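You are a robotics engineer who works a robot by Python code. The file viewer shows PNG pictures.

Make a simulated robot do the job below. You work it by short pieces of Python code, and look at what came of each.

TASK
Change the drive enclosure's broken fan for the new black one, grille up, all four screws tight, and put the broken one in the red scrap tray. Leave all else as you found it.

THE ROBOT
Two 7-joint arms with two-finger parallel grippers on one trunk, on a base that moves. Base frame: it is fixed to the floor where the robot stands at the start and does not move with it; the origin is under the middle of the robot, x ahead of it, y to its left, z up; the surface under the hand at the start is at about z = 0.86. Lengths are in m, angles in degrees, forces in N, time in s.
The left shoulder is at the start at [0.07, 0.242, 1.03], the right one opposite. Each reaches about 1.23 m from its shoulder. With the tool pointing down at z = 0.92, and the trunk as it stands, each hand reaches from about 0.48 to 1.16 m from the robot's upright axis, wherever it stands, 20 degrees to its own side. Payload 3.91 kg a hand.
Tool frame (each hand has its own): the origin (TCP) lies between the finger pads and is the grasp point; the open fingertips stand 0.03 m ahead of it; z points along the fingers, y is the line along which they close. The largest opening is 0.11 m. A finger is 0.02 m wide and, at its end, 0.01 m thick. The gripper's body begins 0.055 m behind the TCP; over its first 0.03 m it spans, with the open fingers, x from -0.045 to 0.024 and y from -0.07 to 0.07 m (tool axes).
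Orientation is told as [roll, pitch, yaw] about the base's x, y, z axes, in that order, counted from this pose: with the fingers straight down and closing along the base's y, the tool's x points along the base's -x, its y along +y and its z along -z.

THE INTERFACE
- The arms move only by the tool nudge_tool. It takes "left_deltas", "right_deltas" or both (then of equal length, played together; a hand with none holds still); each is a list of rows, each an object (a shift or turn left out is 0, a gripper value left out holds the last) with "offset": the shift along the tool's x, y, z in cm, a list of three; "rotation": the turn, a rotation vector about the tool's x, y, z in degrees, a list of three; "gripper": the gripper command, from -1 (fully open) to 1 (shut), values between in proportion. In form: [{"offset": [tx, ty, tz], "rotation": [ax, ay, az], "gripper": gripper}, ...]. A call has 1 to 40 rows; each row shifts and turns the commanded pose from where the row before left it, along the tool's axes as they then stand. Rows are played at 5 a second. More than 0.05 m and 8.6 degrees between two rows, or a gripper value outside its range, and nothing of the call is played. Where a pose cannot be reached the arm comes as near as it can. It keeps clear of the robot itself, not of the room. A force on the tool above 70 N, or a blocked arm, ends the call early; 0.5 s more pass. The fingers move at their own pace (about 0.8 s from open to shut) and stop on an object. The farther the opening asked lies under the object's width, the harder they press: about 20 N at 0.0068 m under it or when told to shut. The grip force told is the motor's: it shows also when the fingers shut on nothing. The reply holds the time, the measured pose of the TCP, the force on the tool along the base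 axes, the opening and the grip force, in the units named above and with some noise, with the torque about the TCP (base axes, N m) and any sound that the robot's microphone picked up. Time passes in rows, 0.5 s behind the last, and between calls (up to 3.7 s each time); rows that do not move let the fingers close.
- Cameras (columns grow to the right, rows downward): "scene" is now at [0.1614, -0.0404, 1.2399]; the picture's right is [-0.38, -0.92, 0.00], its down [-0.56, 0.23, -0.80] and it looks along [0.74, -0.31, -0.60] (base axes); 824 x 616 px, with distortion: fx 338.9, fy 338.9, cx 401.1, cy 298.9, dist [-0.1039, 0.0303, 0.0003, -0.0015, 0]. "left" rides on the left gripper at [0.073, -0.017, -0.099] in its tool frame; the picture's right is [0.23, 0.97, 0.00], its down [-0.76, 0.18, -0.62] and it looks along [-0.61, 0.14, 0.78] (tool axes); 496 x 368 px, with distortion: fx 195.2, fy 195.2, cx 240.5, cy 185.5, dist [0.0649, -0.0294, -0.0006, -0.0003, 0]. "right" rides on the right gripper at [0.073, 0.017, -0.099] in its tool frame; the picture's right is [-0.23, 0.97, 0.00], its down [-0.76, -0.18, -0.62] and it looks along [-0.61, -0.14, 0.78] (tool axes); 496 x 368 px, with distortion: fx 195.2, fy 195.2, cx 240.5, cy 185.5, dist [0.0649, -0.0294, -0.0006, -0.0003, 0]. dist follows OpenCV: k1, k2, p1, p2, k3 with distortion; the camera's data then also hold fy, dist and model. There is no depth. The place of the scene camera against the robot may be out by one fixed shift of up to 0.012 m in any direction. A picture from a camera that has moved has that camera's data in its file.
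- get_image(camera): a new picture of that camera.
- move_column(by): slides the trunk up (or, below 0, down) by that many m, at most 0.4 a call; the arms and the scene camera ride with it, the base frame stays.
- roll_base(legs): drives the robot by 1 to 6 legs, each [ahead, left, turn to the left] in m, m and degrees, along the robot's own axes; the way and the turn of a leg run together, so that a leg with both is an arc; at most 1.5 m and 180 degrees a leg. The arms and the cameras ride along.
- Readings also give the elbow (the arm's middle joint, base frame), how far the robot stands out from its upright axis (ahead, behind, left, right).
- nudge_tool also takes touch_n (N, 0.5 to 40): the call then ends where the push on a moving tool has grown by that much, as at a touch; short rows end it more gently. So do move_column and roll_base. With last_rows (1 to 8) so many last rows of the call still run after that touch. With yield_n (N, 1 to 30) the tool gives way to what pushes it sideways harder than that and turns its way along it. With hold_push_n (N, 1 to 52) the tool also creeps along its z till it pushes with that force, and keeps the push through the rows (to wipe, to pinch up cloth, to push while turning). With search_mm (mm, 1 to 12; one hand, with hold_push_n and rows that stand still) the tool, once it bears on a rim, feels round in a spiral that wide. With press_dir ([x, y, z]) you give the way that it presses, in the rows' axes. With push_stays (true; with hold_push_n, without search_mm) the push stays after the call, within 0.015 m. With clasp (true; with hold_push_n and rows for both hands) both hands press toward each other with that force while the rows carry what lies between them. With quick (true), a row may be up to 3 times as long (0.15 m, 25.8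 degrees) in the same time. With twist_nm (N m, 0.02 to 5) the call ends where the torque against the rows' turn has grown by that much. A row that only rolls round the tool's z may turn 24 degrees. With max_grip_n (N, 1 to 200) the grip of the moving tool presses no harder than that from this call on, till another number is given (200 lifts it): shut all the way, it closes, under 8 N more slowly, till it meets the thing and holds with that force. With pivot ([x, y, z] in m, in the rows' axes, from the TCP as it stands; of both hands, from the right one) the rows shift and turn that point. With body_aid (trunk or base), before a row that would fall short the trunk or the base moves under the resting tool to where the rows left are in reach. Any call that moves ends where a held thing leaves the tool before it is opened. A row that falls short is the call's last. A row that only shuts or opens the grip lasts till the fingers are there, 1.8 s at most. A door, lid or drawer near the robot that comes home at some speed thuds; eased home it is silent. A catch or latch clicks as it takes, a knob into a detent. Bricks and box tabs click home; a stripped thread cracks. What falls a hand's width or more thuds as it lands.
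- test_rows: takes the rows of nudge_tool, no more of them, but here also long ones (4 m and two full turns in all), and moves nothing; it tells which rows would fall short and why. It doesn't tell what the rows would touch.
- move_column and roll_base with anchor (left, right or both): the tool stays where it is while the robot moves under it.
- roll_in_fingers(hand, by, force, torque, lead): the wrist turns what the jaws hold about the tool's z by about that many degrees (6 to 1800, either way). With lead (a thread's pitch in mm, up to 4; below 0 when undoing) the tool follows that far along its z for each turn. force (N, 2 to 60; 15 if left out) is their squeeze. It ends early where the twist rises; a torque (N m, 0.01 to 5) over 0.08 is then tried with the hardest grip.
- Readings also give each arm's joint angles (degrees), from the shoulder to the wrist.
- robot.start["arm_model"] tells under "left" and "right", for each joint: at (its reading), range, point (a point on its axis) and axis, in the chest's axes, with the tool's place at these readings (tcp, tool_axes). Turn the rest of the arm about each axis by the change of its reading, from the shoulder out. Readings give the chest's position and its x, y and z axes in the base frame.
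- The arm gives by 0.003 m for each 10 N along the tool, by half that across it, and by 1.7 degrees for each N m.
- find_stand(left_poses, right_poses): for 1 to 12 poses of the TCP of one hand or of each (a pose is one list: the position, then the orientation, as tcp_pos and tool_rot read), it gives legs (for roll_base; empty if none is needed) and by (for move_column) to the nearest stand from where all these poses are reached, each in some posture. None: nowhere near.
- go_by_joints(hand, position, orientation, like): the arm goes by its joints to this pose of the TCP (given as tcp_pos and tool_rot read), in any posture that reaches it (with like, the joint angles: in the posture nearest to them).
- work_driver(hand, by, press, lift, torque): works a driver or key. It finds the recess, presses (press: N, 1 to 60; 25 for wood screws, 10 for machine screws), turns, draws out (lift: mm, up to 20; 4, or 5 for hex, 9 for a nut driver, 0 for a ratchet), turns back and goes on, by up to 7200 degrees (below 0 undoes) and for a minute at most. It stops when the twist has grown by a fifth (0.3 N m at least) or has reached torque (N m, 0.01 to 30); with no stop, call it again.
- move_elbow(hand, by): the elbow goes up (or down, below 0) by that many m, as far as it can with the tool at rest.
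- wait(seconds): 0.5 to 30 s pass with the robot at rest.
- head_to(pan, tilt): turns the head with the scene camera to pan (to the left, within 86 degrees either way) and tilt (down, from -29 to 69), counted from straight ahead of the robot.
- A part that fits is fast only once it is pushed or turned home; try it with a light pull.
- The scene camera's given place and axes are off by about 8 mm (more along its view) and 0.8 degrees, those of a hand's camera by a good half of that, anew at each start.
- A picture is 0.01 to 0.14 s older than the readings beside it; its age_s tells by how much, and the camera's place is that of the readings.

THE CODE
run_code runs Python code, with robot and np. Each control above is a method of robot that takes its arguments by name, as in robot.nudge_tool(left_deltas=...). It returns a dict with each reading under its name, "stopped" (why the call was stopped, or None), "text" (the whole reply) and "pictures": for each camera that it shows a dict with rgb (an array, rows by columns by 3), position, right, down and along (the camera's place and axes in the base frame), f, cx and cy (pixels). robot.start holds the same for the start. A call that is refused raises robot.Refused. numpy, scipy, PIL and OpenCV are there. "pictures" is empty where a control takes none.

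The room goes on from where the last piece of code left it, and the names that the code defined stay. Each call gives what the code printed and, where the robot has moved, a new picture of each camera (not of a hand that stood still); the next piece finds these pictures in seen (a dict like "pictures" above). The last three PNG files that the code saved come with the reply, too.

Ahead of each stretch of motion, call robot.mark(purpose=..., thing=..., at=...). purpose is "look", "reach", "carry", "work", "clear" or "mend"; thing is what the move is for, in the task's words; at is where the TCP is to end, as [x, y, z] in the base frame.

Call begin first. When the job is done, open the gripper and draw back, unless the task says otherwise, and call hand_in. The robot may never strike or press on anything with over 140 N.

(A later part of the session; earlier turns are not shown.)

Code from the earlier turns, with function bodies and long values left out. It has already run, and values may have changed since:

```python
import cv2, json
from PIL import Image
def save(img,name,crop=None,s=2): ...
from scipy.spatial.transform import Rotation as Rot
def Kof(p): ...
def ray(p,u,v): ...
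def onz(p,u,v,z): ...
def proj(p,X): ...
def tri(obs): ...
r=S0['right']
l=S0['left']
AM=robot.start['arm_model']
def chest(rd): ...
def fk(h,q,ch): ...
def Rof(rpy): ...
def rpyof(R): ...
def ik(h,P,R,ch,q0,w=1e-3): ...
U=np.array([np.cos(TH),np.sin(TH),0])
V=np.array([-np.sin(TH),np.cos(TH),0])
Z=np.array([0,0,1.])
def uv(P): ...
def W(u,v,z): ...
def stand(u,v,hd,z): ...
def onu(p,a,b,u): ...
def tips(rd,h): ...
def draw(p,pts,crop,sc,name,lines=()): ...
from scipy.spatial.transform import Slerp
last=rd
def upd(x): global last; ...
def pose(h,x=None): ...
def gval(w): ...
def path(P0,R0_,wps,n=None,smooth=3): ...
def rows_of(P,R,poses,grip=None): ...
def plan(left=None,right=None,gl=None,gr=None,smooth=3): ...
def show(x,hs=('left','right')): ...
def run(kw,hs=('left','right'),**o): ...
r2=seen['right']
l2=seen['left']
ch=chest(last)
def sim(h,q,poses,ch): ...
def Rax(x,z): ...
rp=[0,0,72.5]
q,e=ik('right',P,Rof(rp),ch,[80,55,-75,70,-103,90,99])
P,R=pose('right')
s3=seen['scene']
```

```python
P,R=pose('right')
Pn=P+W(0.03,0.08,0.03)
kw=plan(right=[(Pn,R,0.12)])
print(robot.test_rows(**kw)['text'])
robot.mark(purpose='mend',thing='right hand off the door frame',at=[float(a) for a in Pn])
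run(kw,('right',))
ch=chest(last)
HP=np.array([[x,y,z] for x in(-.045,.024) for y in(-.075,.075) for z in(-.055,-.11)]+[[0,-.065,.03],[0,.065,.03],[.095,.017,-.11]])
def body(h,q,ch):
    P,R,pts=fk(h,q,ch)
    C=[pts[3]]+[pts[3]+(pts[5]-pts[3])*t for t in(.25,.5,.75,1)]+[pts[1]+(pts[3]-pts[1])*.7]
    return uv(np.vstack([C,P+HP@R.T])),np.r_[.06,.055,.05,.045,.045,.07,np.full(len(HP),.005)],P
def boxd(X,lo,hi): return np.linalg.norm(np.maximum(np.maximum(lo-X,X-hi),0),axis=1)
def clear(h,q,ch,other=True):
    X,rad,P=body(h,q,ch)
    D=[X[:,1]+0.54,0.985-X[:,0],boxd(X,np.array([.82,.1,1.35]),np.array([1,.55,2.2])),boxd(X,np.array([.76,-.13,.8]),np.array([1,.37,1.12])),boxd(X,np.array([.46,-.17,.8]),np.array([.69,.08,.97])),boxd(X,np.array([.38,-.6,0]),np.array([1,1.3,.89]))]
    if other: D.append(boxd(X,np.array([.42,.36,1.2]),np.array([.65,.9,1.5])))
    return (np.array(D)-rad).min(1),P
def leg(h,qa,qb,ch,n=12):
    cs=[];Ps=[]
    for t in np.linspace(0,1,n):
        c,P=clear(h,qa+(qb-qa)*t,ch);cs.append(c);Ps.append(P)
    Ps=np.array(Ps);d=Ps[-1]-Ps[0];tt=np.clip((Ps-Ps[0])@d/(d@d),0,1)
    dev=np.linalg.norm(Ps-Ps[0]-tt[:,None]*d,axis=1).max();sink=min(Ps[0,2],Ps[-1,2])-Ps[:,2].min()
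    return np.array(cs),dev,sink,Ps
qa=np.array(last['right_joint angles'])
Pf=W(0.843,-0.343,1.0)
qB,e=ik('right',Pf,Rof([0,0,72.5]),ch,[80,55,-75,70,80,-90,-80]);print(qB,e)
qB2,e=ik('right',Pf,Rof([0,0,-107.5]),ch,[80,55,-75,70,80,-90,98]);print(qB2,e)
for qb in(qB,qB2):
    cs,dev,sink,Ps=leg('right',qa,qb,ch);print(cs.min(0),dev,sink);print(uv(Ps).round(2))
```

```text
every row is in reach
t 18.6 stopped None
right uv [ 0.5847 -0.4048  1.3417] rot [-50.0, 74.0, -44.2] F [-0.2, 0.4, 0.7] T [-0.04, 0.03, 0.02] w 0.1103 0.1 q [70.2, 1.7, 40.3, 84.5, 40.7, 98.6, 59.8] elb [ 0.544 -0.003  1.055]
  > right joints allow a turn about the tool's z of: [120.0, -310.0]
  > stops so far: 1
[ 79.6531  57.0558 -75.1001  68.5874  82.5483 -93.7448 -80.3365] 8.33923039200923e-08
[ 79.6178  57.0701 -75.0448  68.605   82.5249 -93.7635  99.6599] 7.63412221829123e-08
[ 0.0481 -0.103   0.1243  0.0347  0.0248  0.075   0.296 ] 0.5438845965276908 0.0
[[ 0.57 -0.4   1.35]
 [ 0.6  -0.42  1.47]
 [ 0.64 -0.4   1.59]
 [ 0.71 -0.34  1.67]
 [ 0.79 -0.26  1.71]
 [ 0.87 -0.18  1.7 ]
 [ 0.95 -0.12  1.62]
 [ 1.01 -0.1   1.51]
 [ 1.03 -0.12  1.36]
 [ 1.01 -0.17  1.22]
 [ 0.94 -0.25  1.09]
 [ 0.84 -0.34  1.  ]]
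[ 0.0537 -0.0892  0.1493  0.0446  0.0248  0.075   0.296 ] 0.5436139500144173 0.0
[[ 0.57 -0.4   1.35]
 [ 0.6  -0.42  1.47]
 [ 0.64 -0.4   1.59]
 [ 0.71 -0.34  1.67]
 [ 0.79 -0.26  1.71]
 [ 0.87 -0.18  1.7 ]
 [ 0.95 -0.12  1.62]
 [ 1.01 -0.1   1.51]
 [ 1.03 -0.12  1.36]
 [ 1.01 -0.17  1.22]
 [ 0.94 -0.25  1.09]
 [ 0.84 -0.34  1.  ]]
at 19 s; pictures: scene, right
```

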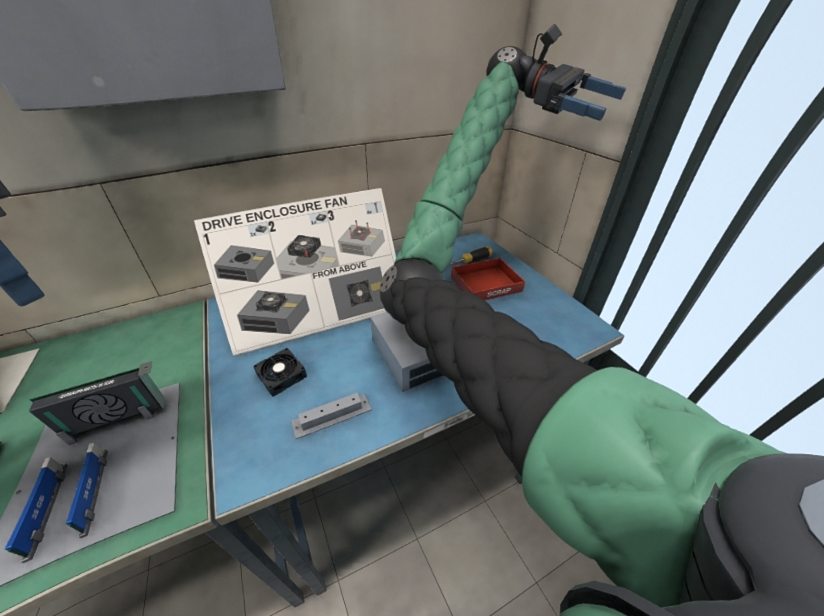

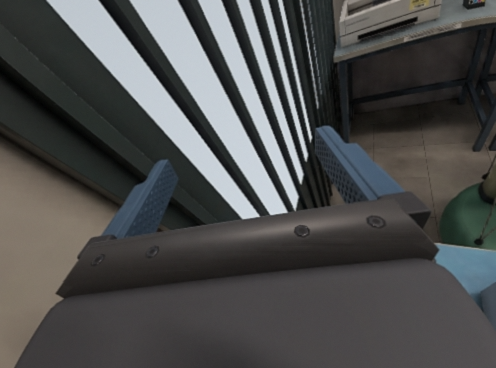

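```python
from scipy.optimize import minimize
lo,hi=np.array(AM['right']['range']).T
def cost(x,verbose=False):
    qs=[qa,x[:7],x[7:],qB];c=0
    for i in range(3):
        cs,dev,sink,Ps=leg('right',qs[i],qs[i+1],ch,n=7)
        want=np.array([.08,.10 if i<2 else .06,.1,.07 if i<2 else .03,.03,.05,.1])
        c+=3000*(np.maximum(want-cs,0)**2).sum()+3000*max(dev-.07,0)**2+3000*max(sink-.01,0)**2
        c+=((qs[i+1]-qs[i])**2).sum()/1e4+np.linalg.norm(np.diff(Ps,axis=0),axis=1).sum()
        if verbose: print(qs[i+1].round(0),cs.min(0).round(3),round(dev,3),round(sink,3));print(uv(Ps).round(2).tolist())
    c+=(max(25-abs(x[5]),0)**2+max(x[12]+40,0)**2)/100
    return c
x0=np.r_[qa+(qB-qa)*.33,qa+(qB-qa)*.7];x0[3]+=15;x0[10]+=25
o=minimize(cost,x0,method='L-BFGS-B',bounds=list(zip(lo+8,hi-8))*2,options=dict(maxiter=60,eps=1e-3))
print(o.fun);cost(o.x,True);vias=o.x.reshape(2,7)
```

```text
6.516458973666211
[72.  0.  8. 85. 39. 33. 14.] [0.06  0.135 0.1   0.108 0.025 0.105 0.27 ] 0.065 0.0
[[0.57, -0.4, 1.35], [0.6, -0.39, 1.41], [0.63, -0.37, 1.48], [0.66, -0.33, 1.55], [0.7, -0.27, 1.6], [0.73, -0.2, 1.65], [0.77, -0.13, 1.69]]
[ 62.  55. -21. 108.  79. -83. -36.] [0.079 0.125 0.1   0.111 0.029 0.108 0.27 ] 0.071 0.0
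[[0.77, -0.13, 1.69], [0.78, -0.12, 1.71], [0.79, -0.11, 1.69], [0.8, -0.09, 1.64], [0.8, -0.07, 1.56], [0.78, -0.08, 1.46], [0.73, -0.12, 1.35]]
[ 80.  57. -75.  69.  83. -94. -80.] [0.079 0.057 0.214 0.036 0.143 0.075 0.432] 0.069 0.0
[[0.73, -0.12, 1.35], [0.78, -0.13, 1.29], [0.81, -0.16, 1.23], [0.84, -0.19, 1.17], [0.85, -0.23, 1.1], [0.85, -0.28, 1.05], [0.84, -0.34, 1.0]]
at 19 s; pictures: none, as the robot has not moved
```

```python
def gojoint(h,q):
    ch=chest(last);off=pose(h)[0]-fk(h,last[h+'_joint angles'],ch)[0]
    P,R,_=fk(h,q,ch);P=P+off
    robot.mark(purpose='mend',thing='right arm to the elbow-out posture for the screwdriver',at=[float(a) for a in P])
    x=upd(robot.go_by_joints(hand=h,position=[float(a) for a in P],orientation=[float(a) for a in rpyof(R)],like=[float(a) for a in q]));show(x,(h,));print('wanted',q.round(0),off)
    return x
t0=last['t']
x=gojoint('right',vias[0])
if not x['stopped'] and np.abs(np.array(x['right_joint angles'])-vias[0]).max()<12:
    cs,dev,sink,Ps=leg('right',np.array(x['right_joint angles']),vias[1],ch);print(cs.min(0),dev,sink)
    if dev<0.12 and cs.min()>0.015: x=gojoint('right',vias[1])
```

```text
Traceback (most recent call last):
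  File "code16", line 9, in <module>
    x=gojoint('right',vias[0])
  File "code16", line 6, in gojoint
    x=upd(robot.go_by_joints(hand=h,position=[float(a) for a in P],orientation=[float(a) for a in rpyof(R)],like=[float(a) for a in q]));show(x,(h,));print('wanted',q.round(0),off)
          ~~~~~~~~~~~~~~~~~~^^^^^^^^^^^^^^^^^^^^^^^^^^^^^^^^^^^^^^^^^^^^^^^^^^^^^^^^^^^^^^^^^^^^^^^^^^^^^^^^^^^^^^^^^^^^^^^^^^^^^^^^^^^
Refused: it found no way there; nothing moved
at 19 s; pictures: scene
```

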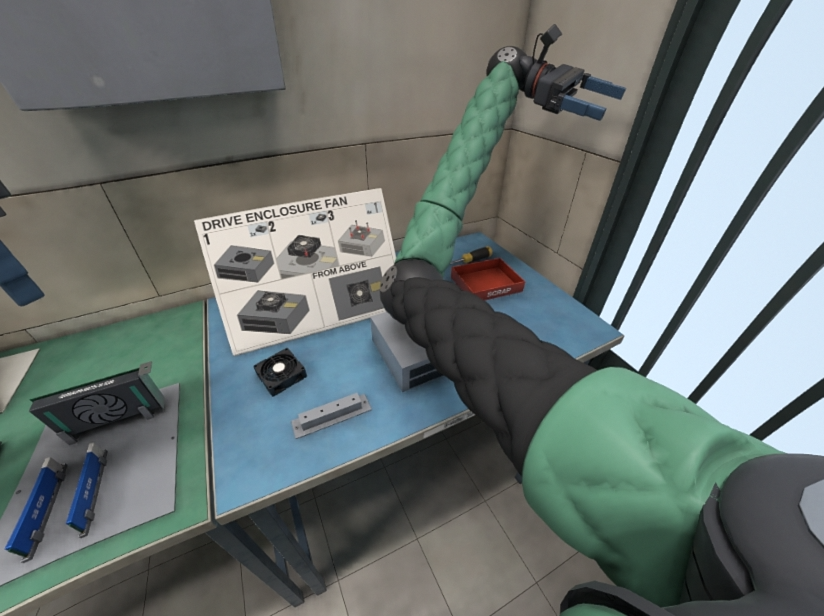

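```python
ch=chest(last);off=pose('right')[0]-fk('right',qa,ch)[0];print(off)
def jposes(qs,ch,off,h='right'):
    dense=[]
    for a,b in zip(qs[:-1],qs[1:]):
        for t in np.linspace(0,1,60)[1:]:
            P,R,_=fk(h,a+(b-a)*t,ch);dense.append((P+off,R))
    return dense
def thin(P,R,dense,dp=0.045,da=8):
    out=[];prev=None
    for p,r_ in dense:
        if np.linalg.norm(p-P)>dp or np.degrees(Rot.from_matrix(R.T@r_).magnitude())>da:
            out.append(prev);P,R=prev
        prev=(p,r_)
    out.append(prev);return out
ps=thin(*pose('right'),jposes([qa,vias[0],vias[1],qB],ch,off));print(len(ps))
o=sim('right',qa,[(p-off,r_) for p,r_ in ps],ch)
for i,(q,e,el) in enumerate(o):
    if i%2==0: print(i,q.round(0),round(e,3),el.round(2),uv(ps[i][0]).round(2))
print(robot.test_rows(right_deltas=rows_of(*pose('right'),ps[:40]))['text'])
```

```text
[ 0.0117 -0.0043 -0.0066]
50
0 [71.  1. 38. 85. 40. 93. 56.] 0.0 [0.55 0.   1.06] [ 0.6  -0.4   1.38]
2 [71.  0. 34. 85. 39. 81. 49.] 0.0 [0.55 0.01 1.07] [ 0.62 -0.38  1.44]
4 [72. -1. 29. 85. 37. 69. 42.] 0.0 [0.55 0.03 1.08] [ 0.66 -0.35  1.51]
6 [73. -2. 25. 85. 35. 57. 36.] 0.0 [0.55 0.04 1.08] [ 0.69 -0.3   1.57]
8 [73. -3. 21. 85. 33. 48. 31.] 0.0 [0.55 0.05 1.08] [ 0.72 -0.25  1.62]
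10 [73. -4. 17. 85. 30. 39. 26.] 0.0 [0.55 0.06 1.09] [ 0.75 -0.19  1.65]
12 [73. -4. 13. 85. 27. 30. 22.] 0.0 [0.55 0.07 1.09] [ 0.78 -0.13  1.68]
14 [72.  1. 10. 87. 26. 18. 22.] 0.0 [0.55 0.02 1.08] [ 0.79 -0.13  1.7 ]
16 [70.  9.  5. 90. 26.  7. 22.] 0.0 [ 0.54 -0.05  1.06] [ 0.79 -0.12  1.7 ]
18 [69. 18. -2. 92. 27. -2. 24.] 0.0 [ 0.52 -0.13  1.06] [ 0.8  -0.11  1.69]
20 [ 69.  31. -12.  94.  32.  -8.  25.] 0.0 [ 0.48 -0.23  1.08] [ 0.81 -0.1   1.67]
22 [ 71.  40. -21.  96.  37. -11.  25.] 0.0 [ 0.44 -0.3   1.11] [ 0.81 -0.09  1.65]
24 [ 75.  49. -32.  98.  44. -12.  23.] 0.0 [ 0.39 -0.36  1.15] [ 0.82 -0.08  1.62]
26 [ 83.  57. -47.  99.  55. -13.  17.] 0.0 [ 0.34 -0.4   1.2 ] [ 0.82 -0.08  1.58]
28 [ 90.  62. -58. 101.  71. -16.   2.] 0.0 [ 0.31 -0.42  1.23] [ 0.82 -0.07  1.55]
30 [ 92.  64. -61. 102.  82. -24. -11.] 0.0 [ 0.29 -0.43  1.24] [ 0.81 -0.08  1.51]
32 [ 93.  66. -63. 104.  87. -34. -20.] 0.0 [ 0.28 -0.44  1.24] [ 0.8  -0.08  1.46]
34 [ 94.  68. -64. 106.  90. -43. -26.] 0.0 [ 0.26 -0.45  1.24] [ 0.78 -0.09  1.42]
36 [ 94.  70. -66. 107.  92. -53. -31.] 0.0 [ 0.24 -0.46  1.24] [ 0.76 -0.11  1.38]
38 [ 94.  69. -69. 106.  94. -62. -37.] 0.0 [ 0.25 -0.46  1.24] [ 0.76 -0.13  1.32]
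40 [ 93.  66. -72.  99.  93. -68. -45.] 0.0 [ 0.28 -0.44  1.23] [ 0.81 -0.14  1.26]
42 [ 91.  63. -75.  92.  93. -73. -53.] 0.0 [ 0.3  -0.43  1.23] [ 0.84 -0.17  1.19]
44 [ 90.  61. -79.  85.  92. -78. -61.] 0.0 [ 0.32 -0.42  1.22] [ 0.86 -0.21  1.13]
46 [ 88.  59. -82.  79.  91. -83. -68.] 0.0 [ 0.34 -0.41  1.21] [ 0.87 -0.25  1.07]
48 [ 87.  58. -85.  72.  89. -88. -76.] 0.0 [ 0.34 -0.4   1.2 ] [ 0.86 -0.31  1.02]
every row is in reach
at 19 s; pictures: scene
```

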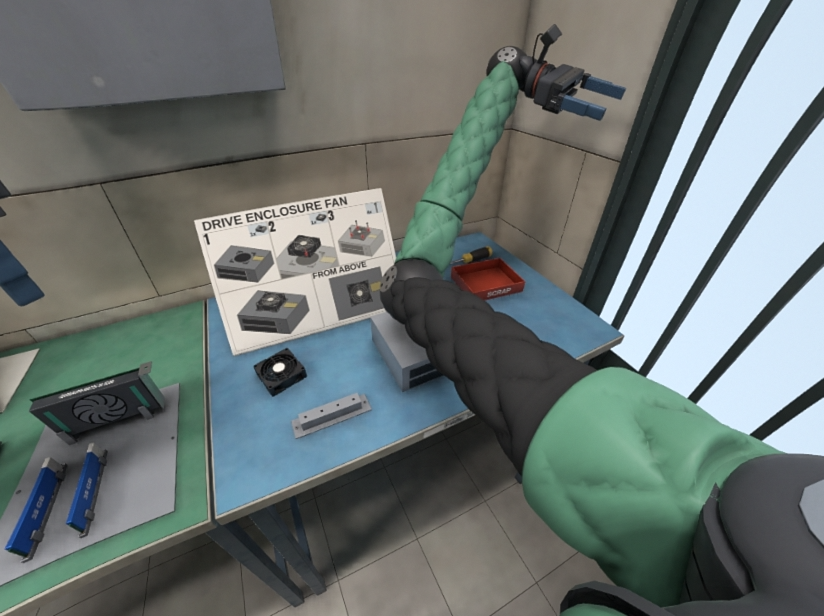

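```python
robot.mark(purpose='mend',thing='right arm to the elbow-out posture for the screwdriver',at=[float(a) for a in ps[29][0]])
x=run(dict(right_deltas=rows_of(*pose('right'),ps[:30])),('right',))
print(clear('right',x['right_joint angles'],chest(x)))
```

```text
t 25.9 stopped None
right uv [ 0.8145 -0.0738  1.5271] rot [-117.3, -64.0, 130.3] F [-0.5, -1.0, 0.9] T [0.0, 0.0, -0.02] w 0.1103 0.0 q [107.5, 65.0, -80.7, 101.4, 75.5, -12.3, 2.1] elb [ 0.272 -0.438  1.293]
  > right joints allow a turn about the tool's z of: [180.0, -350.0]
  > stops so far: 1
(array([0.0393, 0.1293, 0.1041, 0.2983, 0.349 , 0.351 , 0.3885]), array([ 0.734 , -0.3214,  1.5369]))
at 26 s; pictures: scene, right
```

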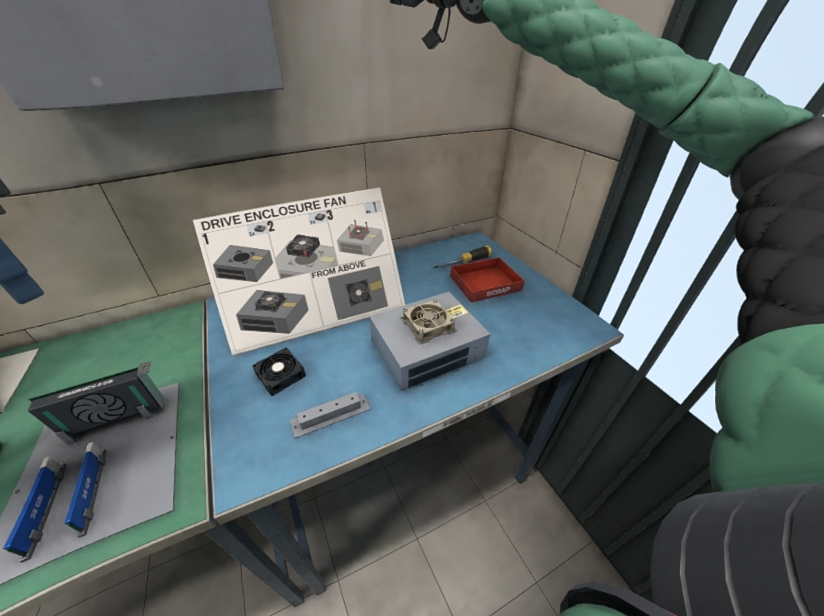

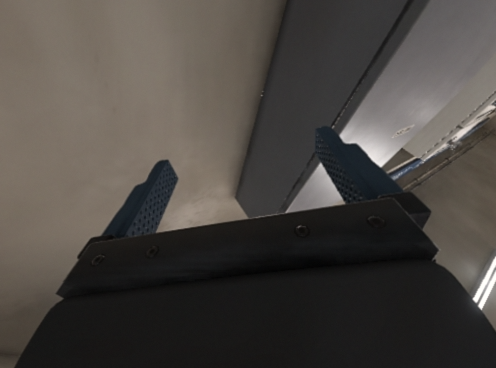

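```python
s4=seen['scene']
def check(h,poses,other=True,every=4):
    ch=chest(last);q=np.array(last[h+'_joint angles']);off=pose(h)[0]-fk(h,q,ch)[0]
    o=sim(h,q,[(p-off,r_) for p,r_ in poses],ch)
    cs=np.array([clear(h,q,ch,other)[0] for q,e,el in o])
    print('clear',cs.min(0).round(3),'maxerr',round(max(e for q,e,el in o),3))
    for q,e,el in o[::every]+o[-1:]: print('   ',q.round(0),el.round(2))
wp=[(W(0.83,-0.25,1.2),Rof([20,0,72.5]),0.22,40),(W(0.843,-0.343,1.0),Rof([0,0,72.5]),0.2)]
ps=path(*pose('right'),wp);print(len(ps));check('right',ps)
kw=plan(right=wp,gr={3:gval(0.055)});print(robot.test_rows(**kw)['text'])
save(s4['rgb'],'a.png',(350,220,550,400),7)
```

```text
23
clear [0.036 0.061 0.109 0.117 0.167 0.085 0.392] maxerr 0.0
    [107.  65. -80. 101.  87. -15.  -9.] [ 0.27 -0.44  1.29]
    [103.  65. -75.  93. 116. -46. -42.] [ 0.27 -0.44  1.28]
    [106.  61. -80.  83. 118. -77. -53.] [ 0.3  -0.42  1.3 ]
    [ 107.   54.  -89.   72.  112. -102.  -63.] [ 0.35 -0.38  1.31]
    [ 105.   50.  -98.   66.  102. -113.  -74.] [ 0.38 -0.36  1.3 ]
    [ 97.  58. -98.  71.  95. -92. -78.] [ 0.34 -0.4   1.24]
    [ 95.  59. -99.  71.  94. -86. -79.] [ 0.33 -0.41  1.23]
every row is in reach
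at 26 s; pictures: scene, a.png
```

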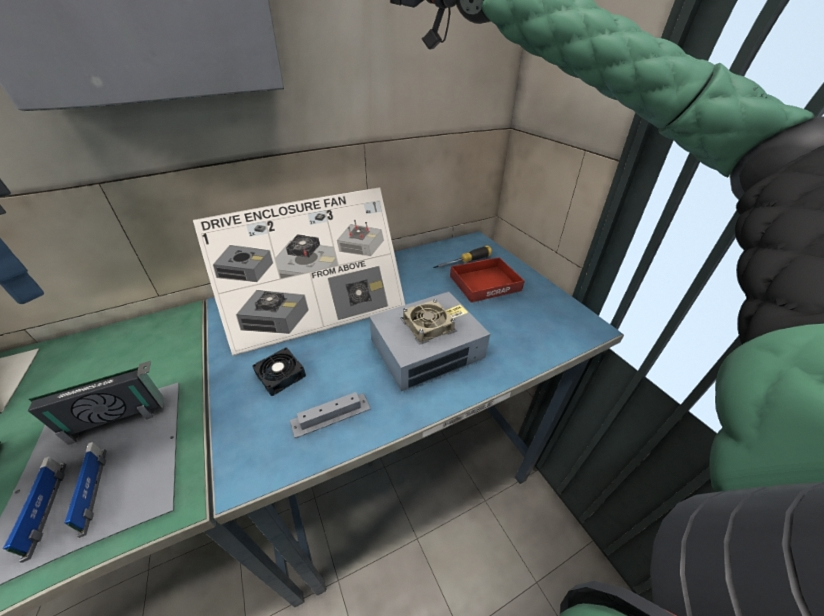

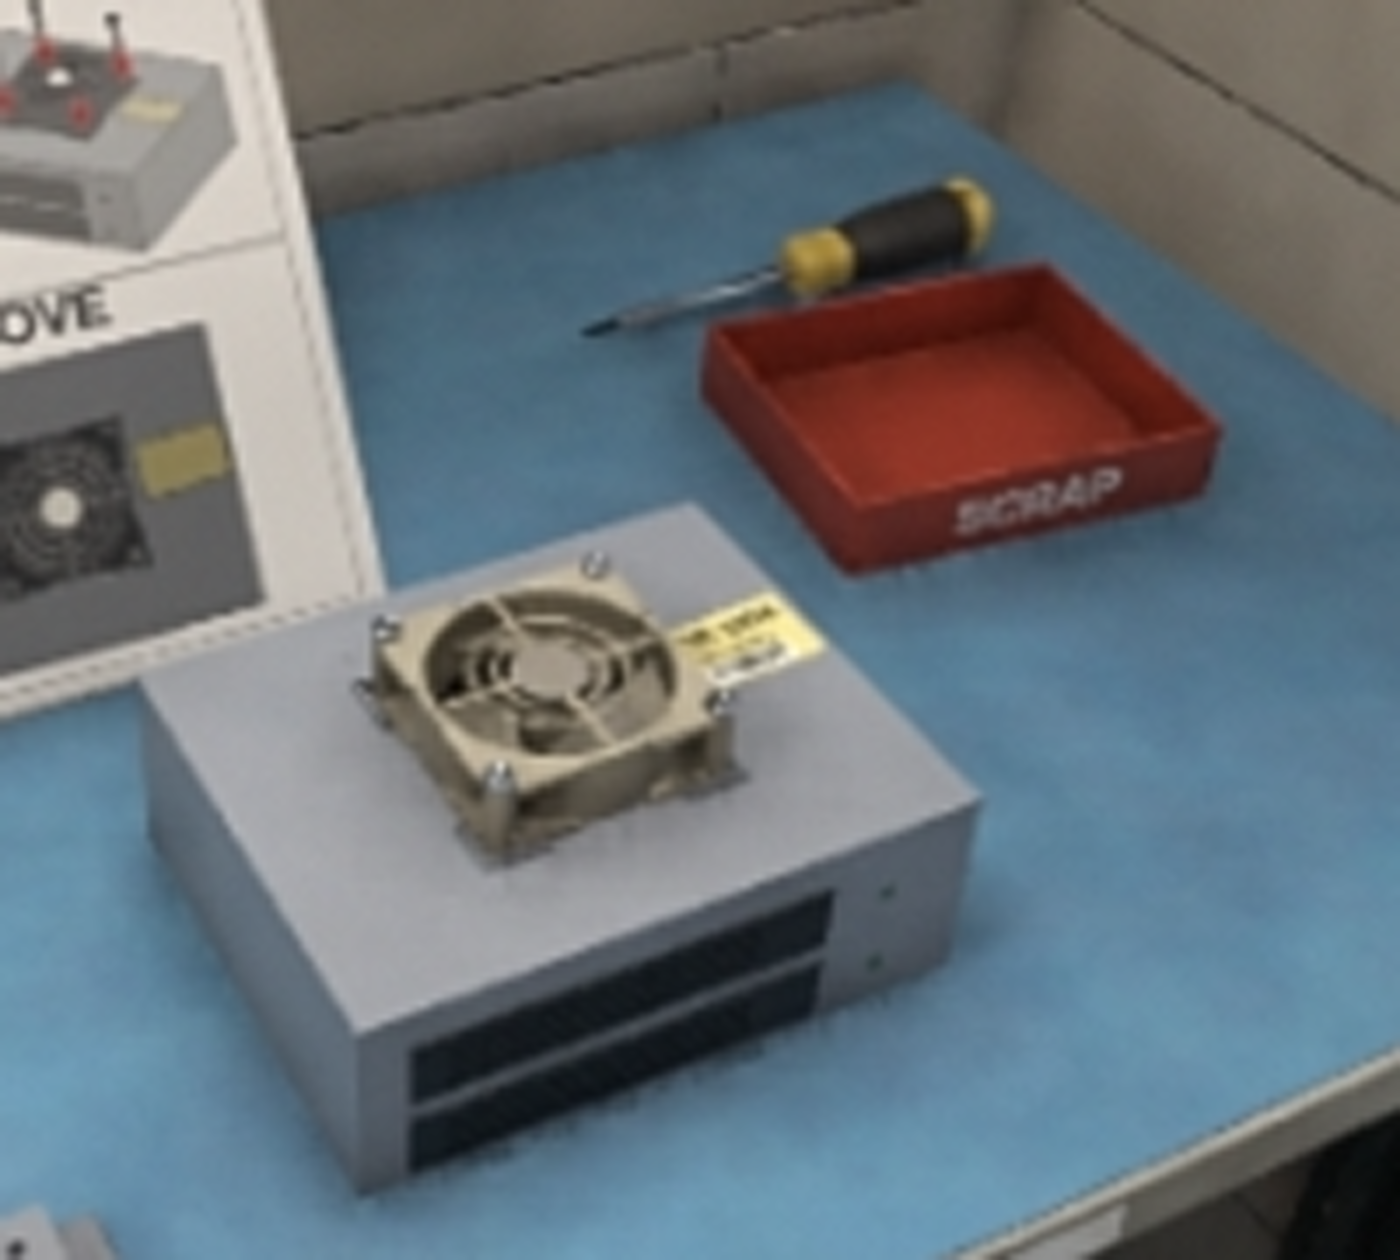

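```python
def slerp(Ra,Rb,t): return Slerp([0,1],Rot.from_matrix(np.array([Ra,Rb])))(t).as_matrix()
Rg=Rof([0,0,72.5])
wp=[(W(0.82,-0.26,1.17),slerp(pose('right')[1],Rg,0.72),0.22,40),(W(0.843,-0.343,0.99),Rg,0.2)]
ps=path(*pose('right'),wp);print(len(ps));check('right',ps)
kw=plan(right=wp,gr={3:gval(0.055)});t=robot.test_rows(**kw)['text'];print(t)
if t.startswith('every'):
    robot.mark(purpose='reach',thing='screwdriver',at=[float(a) for a in wp[-1][0]])
    x=run(kw,('right',))
```

```text
17
clear [0.02  0.078 0.111 0.094 0.157 0.075 0.394] maxerr 0.0
    [107.  66. -81. 101.  86. -14.  -9.] [ 0.26 -0.44  1.29]
    [100.  69. -77.  97. 113. -42. -47.] [ 0.24 -0.46  1.26]
    [ 99.  68. -83.  89. 111. -67. -60.] [ 0.25 -0.46  1.25]
    [ 97.  64. -91.  80. 101. -81. -71.] [ 0.29 -0.44  1.24]
    [ 93.  59. -98.  71.  93. -86. -79.] [ 0.33 -0.41  1.22]
    [ 93.  59. -98.  71.  93. -86. -79.] [ 0.33 -0.41  1.22]
every row is in reach
t 30.3 stopped None
right uv [ 0.8428 -0.3429  0.9899] rot [-0.1, -0.2, 72.5] F [-0.8, 1.0, 0.8] T [0.03, -0.03, 0.03] w 0.0549 0.1 q [95.7, 58.4, -101.6, 70.6, 95.1, -84.0, -79.3] elb [ 0.339 -0.405  1.234]
  > right joints allow a turn about the tool's z of: [250.0, -90.0]
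  > stops so far: 1
at 30 s; pictures: scene, right
```

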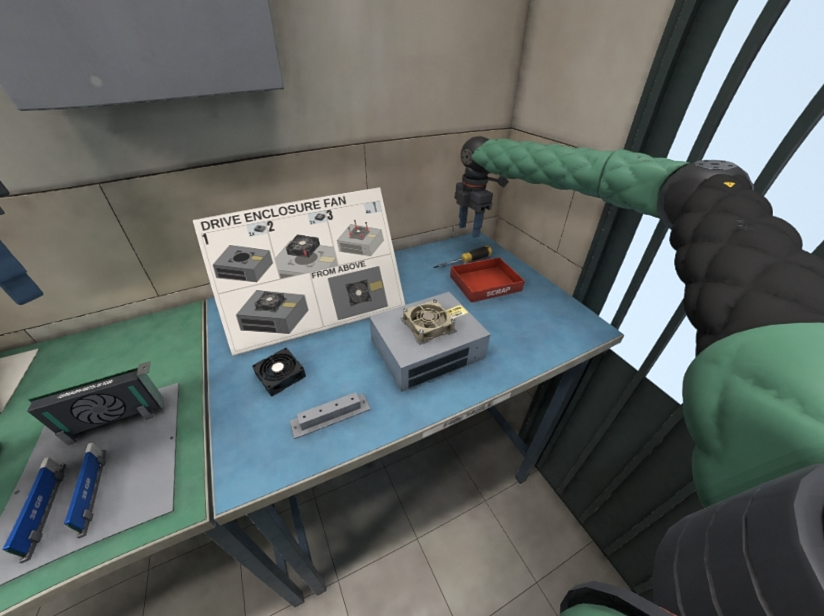

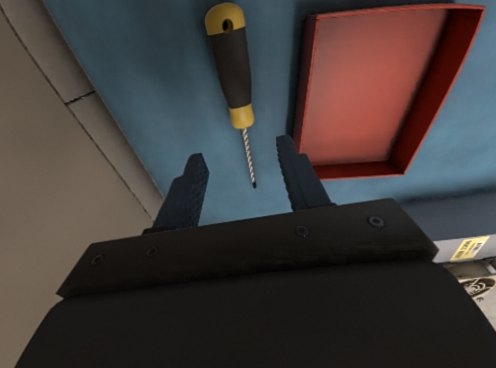

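```python
r5=seen['right'];rd5=last;s5=seen['scene']
def fingerlines(rd,h):
    P,R=pose(h,rd);w=rd[h+'_grip_width']/2;L=[]
    for sg in(-1,1):
        L.append([P+R@np.array([x,sg*(w+y),z]) for x,y,z in[(-.01,0,-.03),(-.01,0,.03),(.01,0,.03),(.01,0,-.03)]])
        L.append([P+R@np.array([x,sg*(w+y),z]) for x,y,z in[(.01,0,.03),(.01,.01,.03),(.01,.01,.01)]])
    return L
draw(r5,[],(160,0,340,230),6,'a.png',fingerlines(rd5,'right'))
draw(r,[],(120,100,380,230),6,'b.png',fingerlines(robot.start,'right'))
draw(l2,[],(150,120,340,240),7,'c.png',fingerlines({'left_tcp_pos':W(0.5347,0.4753,1.2489),'left_tool_rot':[0.2,0.2,-68.4],'left_grip_width':0.0602},'left'))
```

```text
at 30 s; pictures: a.png, b.png, c.png
```

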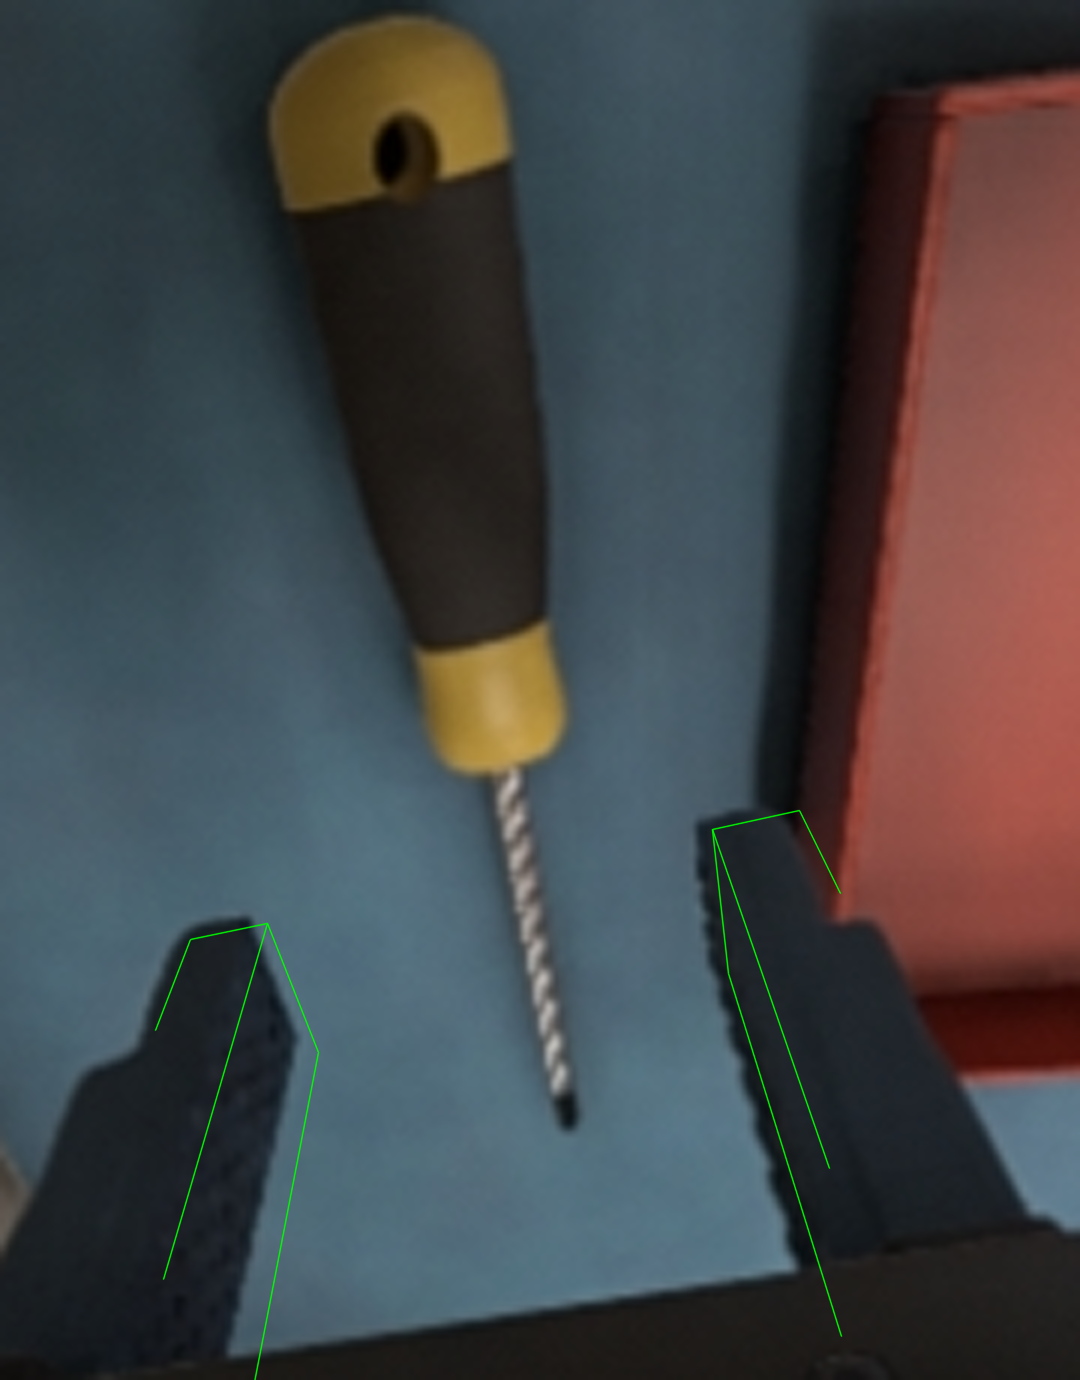

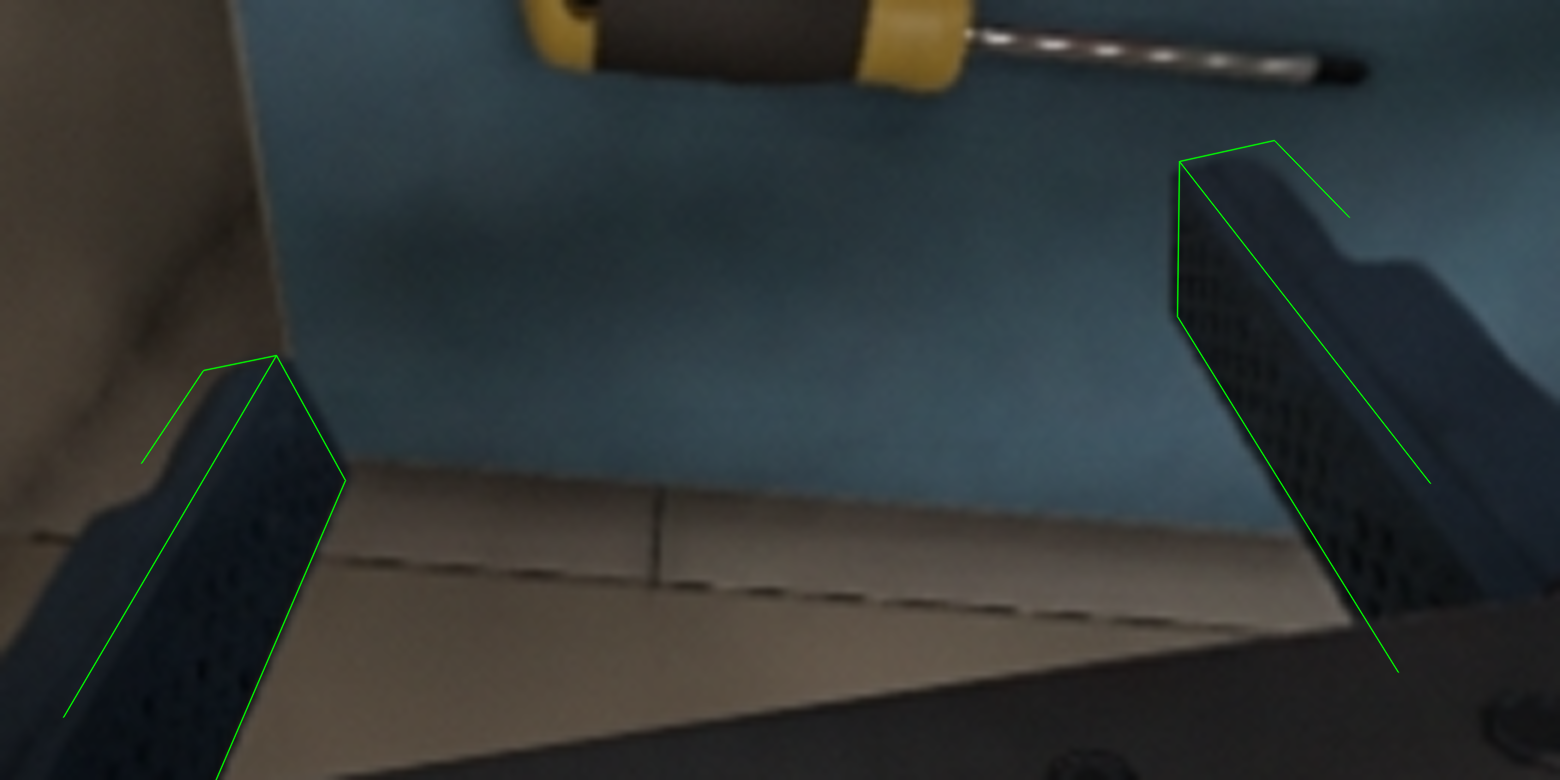

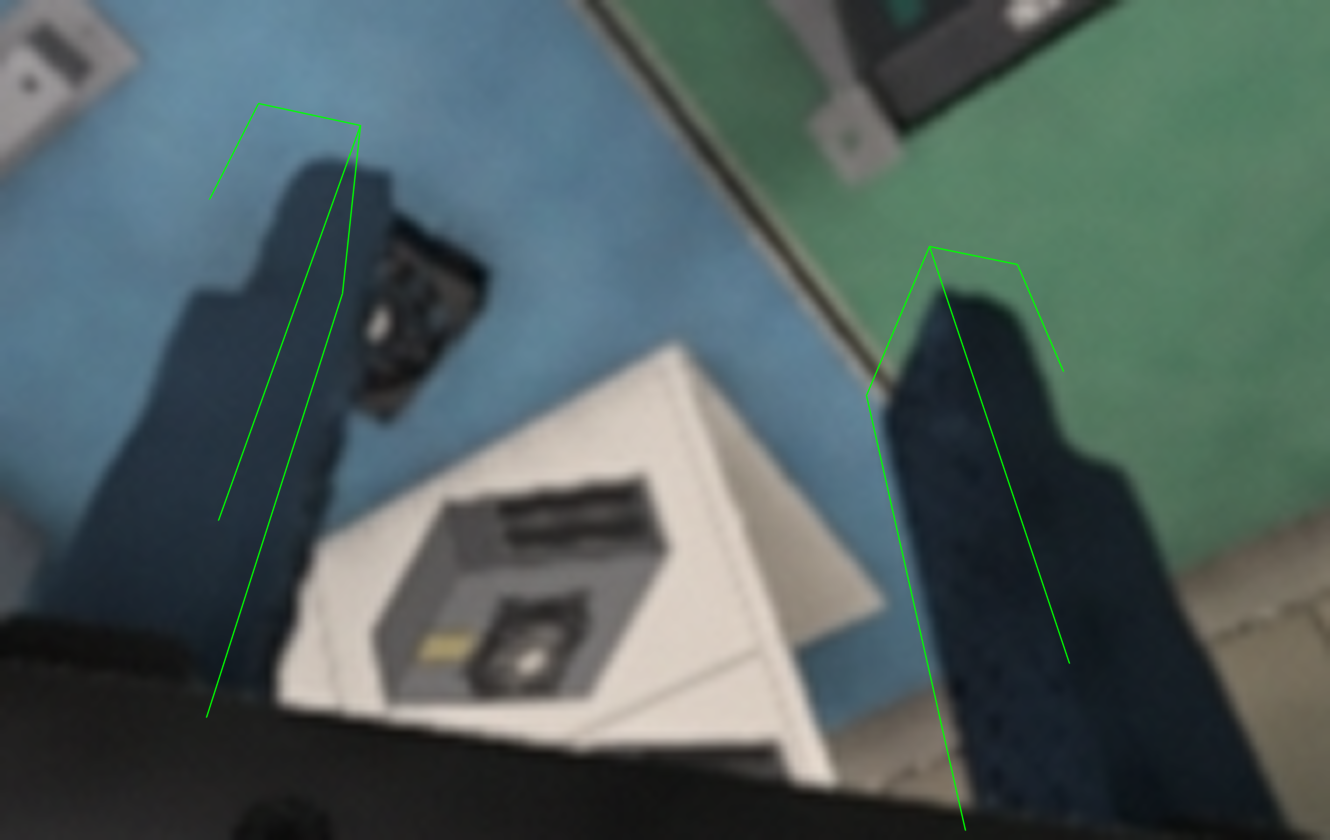

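```python
print(x['pictures'].keys())
def camrel(p,P,R):
    C=np.stack([p['right'],p['down'],p['along']],1)
    return R.T@(np.array(p['position'])-P),R.T@C
for p,rd_ in[(r,robot.start),(r5,rd5)]:
    t,C=camrel(p,*pose('right',rd_));print(t,C.T.round(4).tolist())
t,C=camrel(l,*pose('left',robot.start));print(t,C.T.round(4).tolist())
for i in range(4):
    g=robot.get_image(camera='right')['pictures']['right'];print(g['position'],g['along'],g['age_s'])
print(r5['position'],r5['along'],last['right_tcp_pos'])
```

```text
dict_keys([])
[ 0.0719  0.0174 -0.0988] [[-0.2273, 0.9738, 0.0007], [-0.7622, -0.1775, -0.6224], [-0.6061, -0.142, 0.7826]]
[ 0.0743  0.015  -0.0984] [[-0.2245, 0.9744, -0.0006], [-0.7611, -0.1758, -0.6243], [-0.6085, -0.1397, 0.7813]]
[ 0.0739 -0.0184 -0.0978] [[0.2271, 0.9739, 0.0006], [-0.7625, 0.1782, -0.622], [-0.6058, 0.1408, 0.7831]]
[ 0.6556 -0.6568  1.088 ] [ 0.3183  0.5405 -0.7789] 0.045
[ 0.6556 -0.6568  1.088 ] [ 0.3183  0.5405 -0.7789] 0.045
[ 0.6556 -0.6568  1.088 ] [ 0.3183  0.5405 -0.7789] 0.045
[ 0.6556 -0.6568  1.088 ] [ 0.3183  0.5405 -0.7789] 0.045
[ 0.6556 -0.6568  1.088 ] [ 0.3183  0.5405 -0.7789] [0.6925, -0.5902, 0.9899]
at 30 s; pictures: none, as the robot has not moved
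```

```python
x=upd(robot.wait(seconds=0.5));show(x)
g=robot.get_image(camera='right')['pictures']['right'];print(g['position'],g['along'])
t,C=camrel(g,*pose('right'));print(t,C.T.round(4).tolist())
g=robot.get_image(camera='left')['pictures']['left']
t,C=camrel(g,*pose('left'));print(t,C.T.round(4).tolist())
print(x['chest position'],x['chest axes'],rd5['chest position'],rd5['chest axes'])
```

```text
t 30.8 stopped None
left uv [0.5352 0.4731 1.2496] rot [0.2, 0.2, -68.3] F [0.0, 0.0, 0.0] T [0.01, 0.02, -0.01] w 0.0602 0.1 q [105.0, 53.1, -77.7, 124.7, 111.1, -104.3, 25.3] elb [0.364 0.931 1.307]
right uv [ 0.8427 -0.3426  0.9899] rot [-0.1, -0.2, 72.5] F [-0.2, -0.1, -0.5] T [-0.02, -0.03, 0.02] w 0.0549 0.1 q [95.7, 58.4, -101.6, 70.7, 95.1, -84.0, -79.3] elb [ 0.339 -0.405  1.234]
  > stops so far: 1
[ 0.6556 -0.6566  1.0879] [ 0.3183  0.5404 -0.779 ]
[ 0.0744  0.015  -0.0983] [[-0.2244, 0.9745, -0.0005], [-0.7613, -0.1757, -0.6241], [-0.6084, -0.1397, 0.7814]]
[ 0.0744 -0.0183 -0.0976] [[0.2277, 0.9737, -0.0005], [-0.7623, 0.1779, -0.6223], [-0.6059, 0.1421, 0.7828]]
[0.0556, 0.2747, 1.2098] [[0.9488, -0.3159, -0.0092], [0.3159, 0.9488, 0.0016], [0.0083, -0.0044, 1.0]] [0.0556, 0.2747, 1.2098] [[0.9488, -0.3158, -0.0092], [0.3159, 0.9488, 0.0016], [0.0083, -0.0044, 1.0]]
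at 31 s; pictures: scene
```

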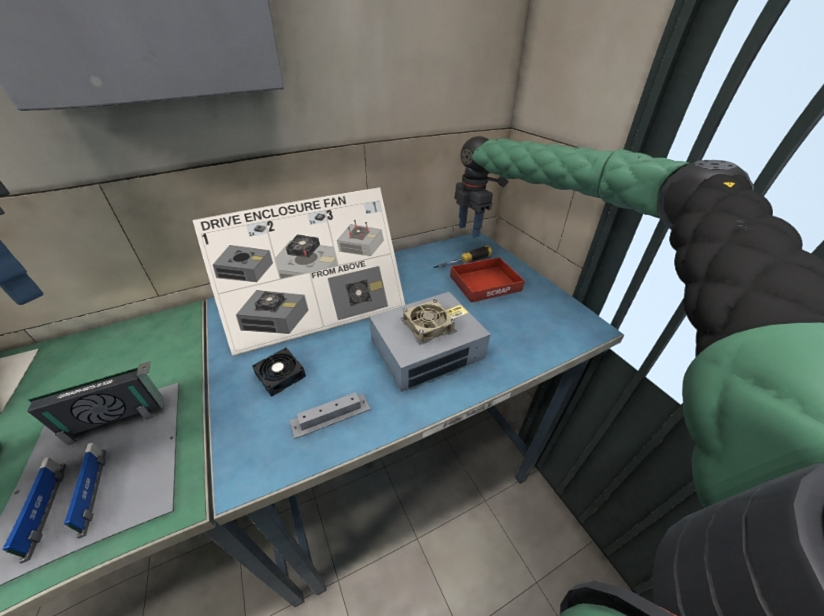

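```python
def nommount(sg):
    a=np.radians(13.13)*sg;b=np.radians(38.48)
    rad=np.array([np.cos(a),np.sin(a),0]);rt=np.array([-np.sin(a),np.cos(a),0])
    al=-rad*np.sin(b)+Z*np.cos(b);dn=np.cross(al,rt)
    return rad*0.075+[0,0,-0.099],np.stack([rt,dn,al],1)
MN={'right':nommount(1),'left':nommount(-1)}
print(MN['right'][1].T,MN['left'][1].T)
def orth(C):
    u_,_,vt=np.linalg.svd(C);return u_@vt
def camC(p): return orth(np.stack([p['right'],p['down'],p['along']],1))
def handof(p,h):
    R=camC(p)@MN[h][1].T;return np.array(p['position'])-R@MN[h][0],R
DEL={k:np.zeros(6) for k in('right','left','scene')}
def fix(p,cam,d=None):
    d=DEL[cam] if d is None else d
    C=camC(p);C2=C@Rot.from_rotvec(d[3:]).as_matrix();q=dict(p)
    q['position']=np.array(p['position'])+C@d[:3];q['right'],q['down'],q['along']=C2.T
    return q
def px(X,Y,crop,sc): return ((X+.5)/sc-.5+crop[0],(Y+.5)/sc-.5+crop[1])
def zoom(p,crop,sc,name,gamma=1.0,step=None):
    img=p['rgb'][crop[1]:crop[3],crop[0]:crop[2]]
    img=(255*(img/255.)**gamma).astype(np.uint8)
    Image.fromarray(cv2.resize(img,None,fx=sc,fy=sc,interpolation=cv2.INTER_CUBIC)).save(name)
zoom(r,(195,20,375,130),8,'a.png',0.7)
zoom(r5,(280,0,496,200),6,'b.png',0.7)
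zoom(r2,(210,60,330,190),9,'c.png',0.7)
```

```text
[[-0.2272  0.9739  0.    ]
 [-0.7624 -0.1778 -0.6222]
 [-0.606  -0.1413  0.7828]] [[ 0.2272  0.9739  0.    ]
 [-0.7624  0.1778 -0.6222]
 [-0.606   0.1413  0.7828]]
at 31 s; pictures: a.png, b.png, c.png
```

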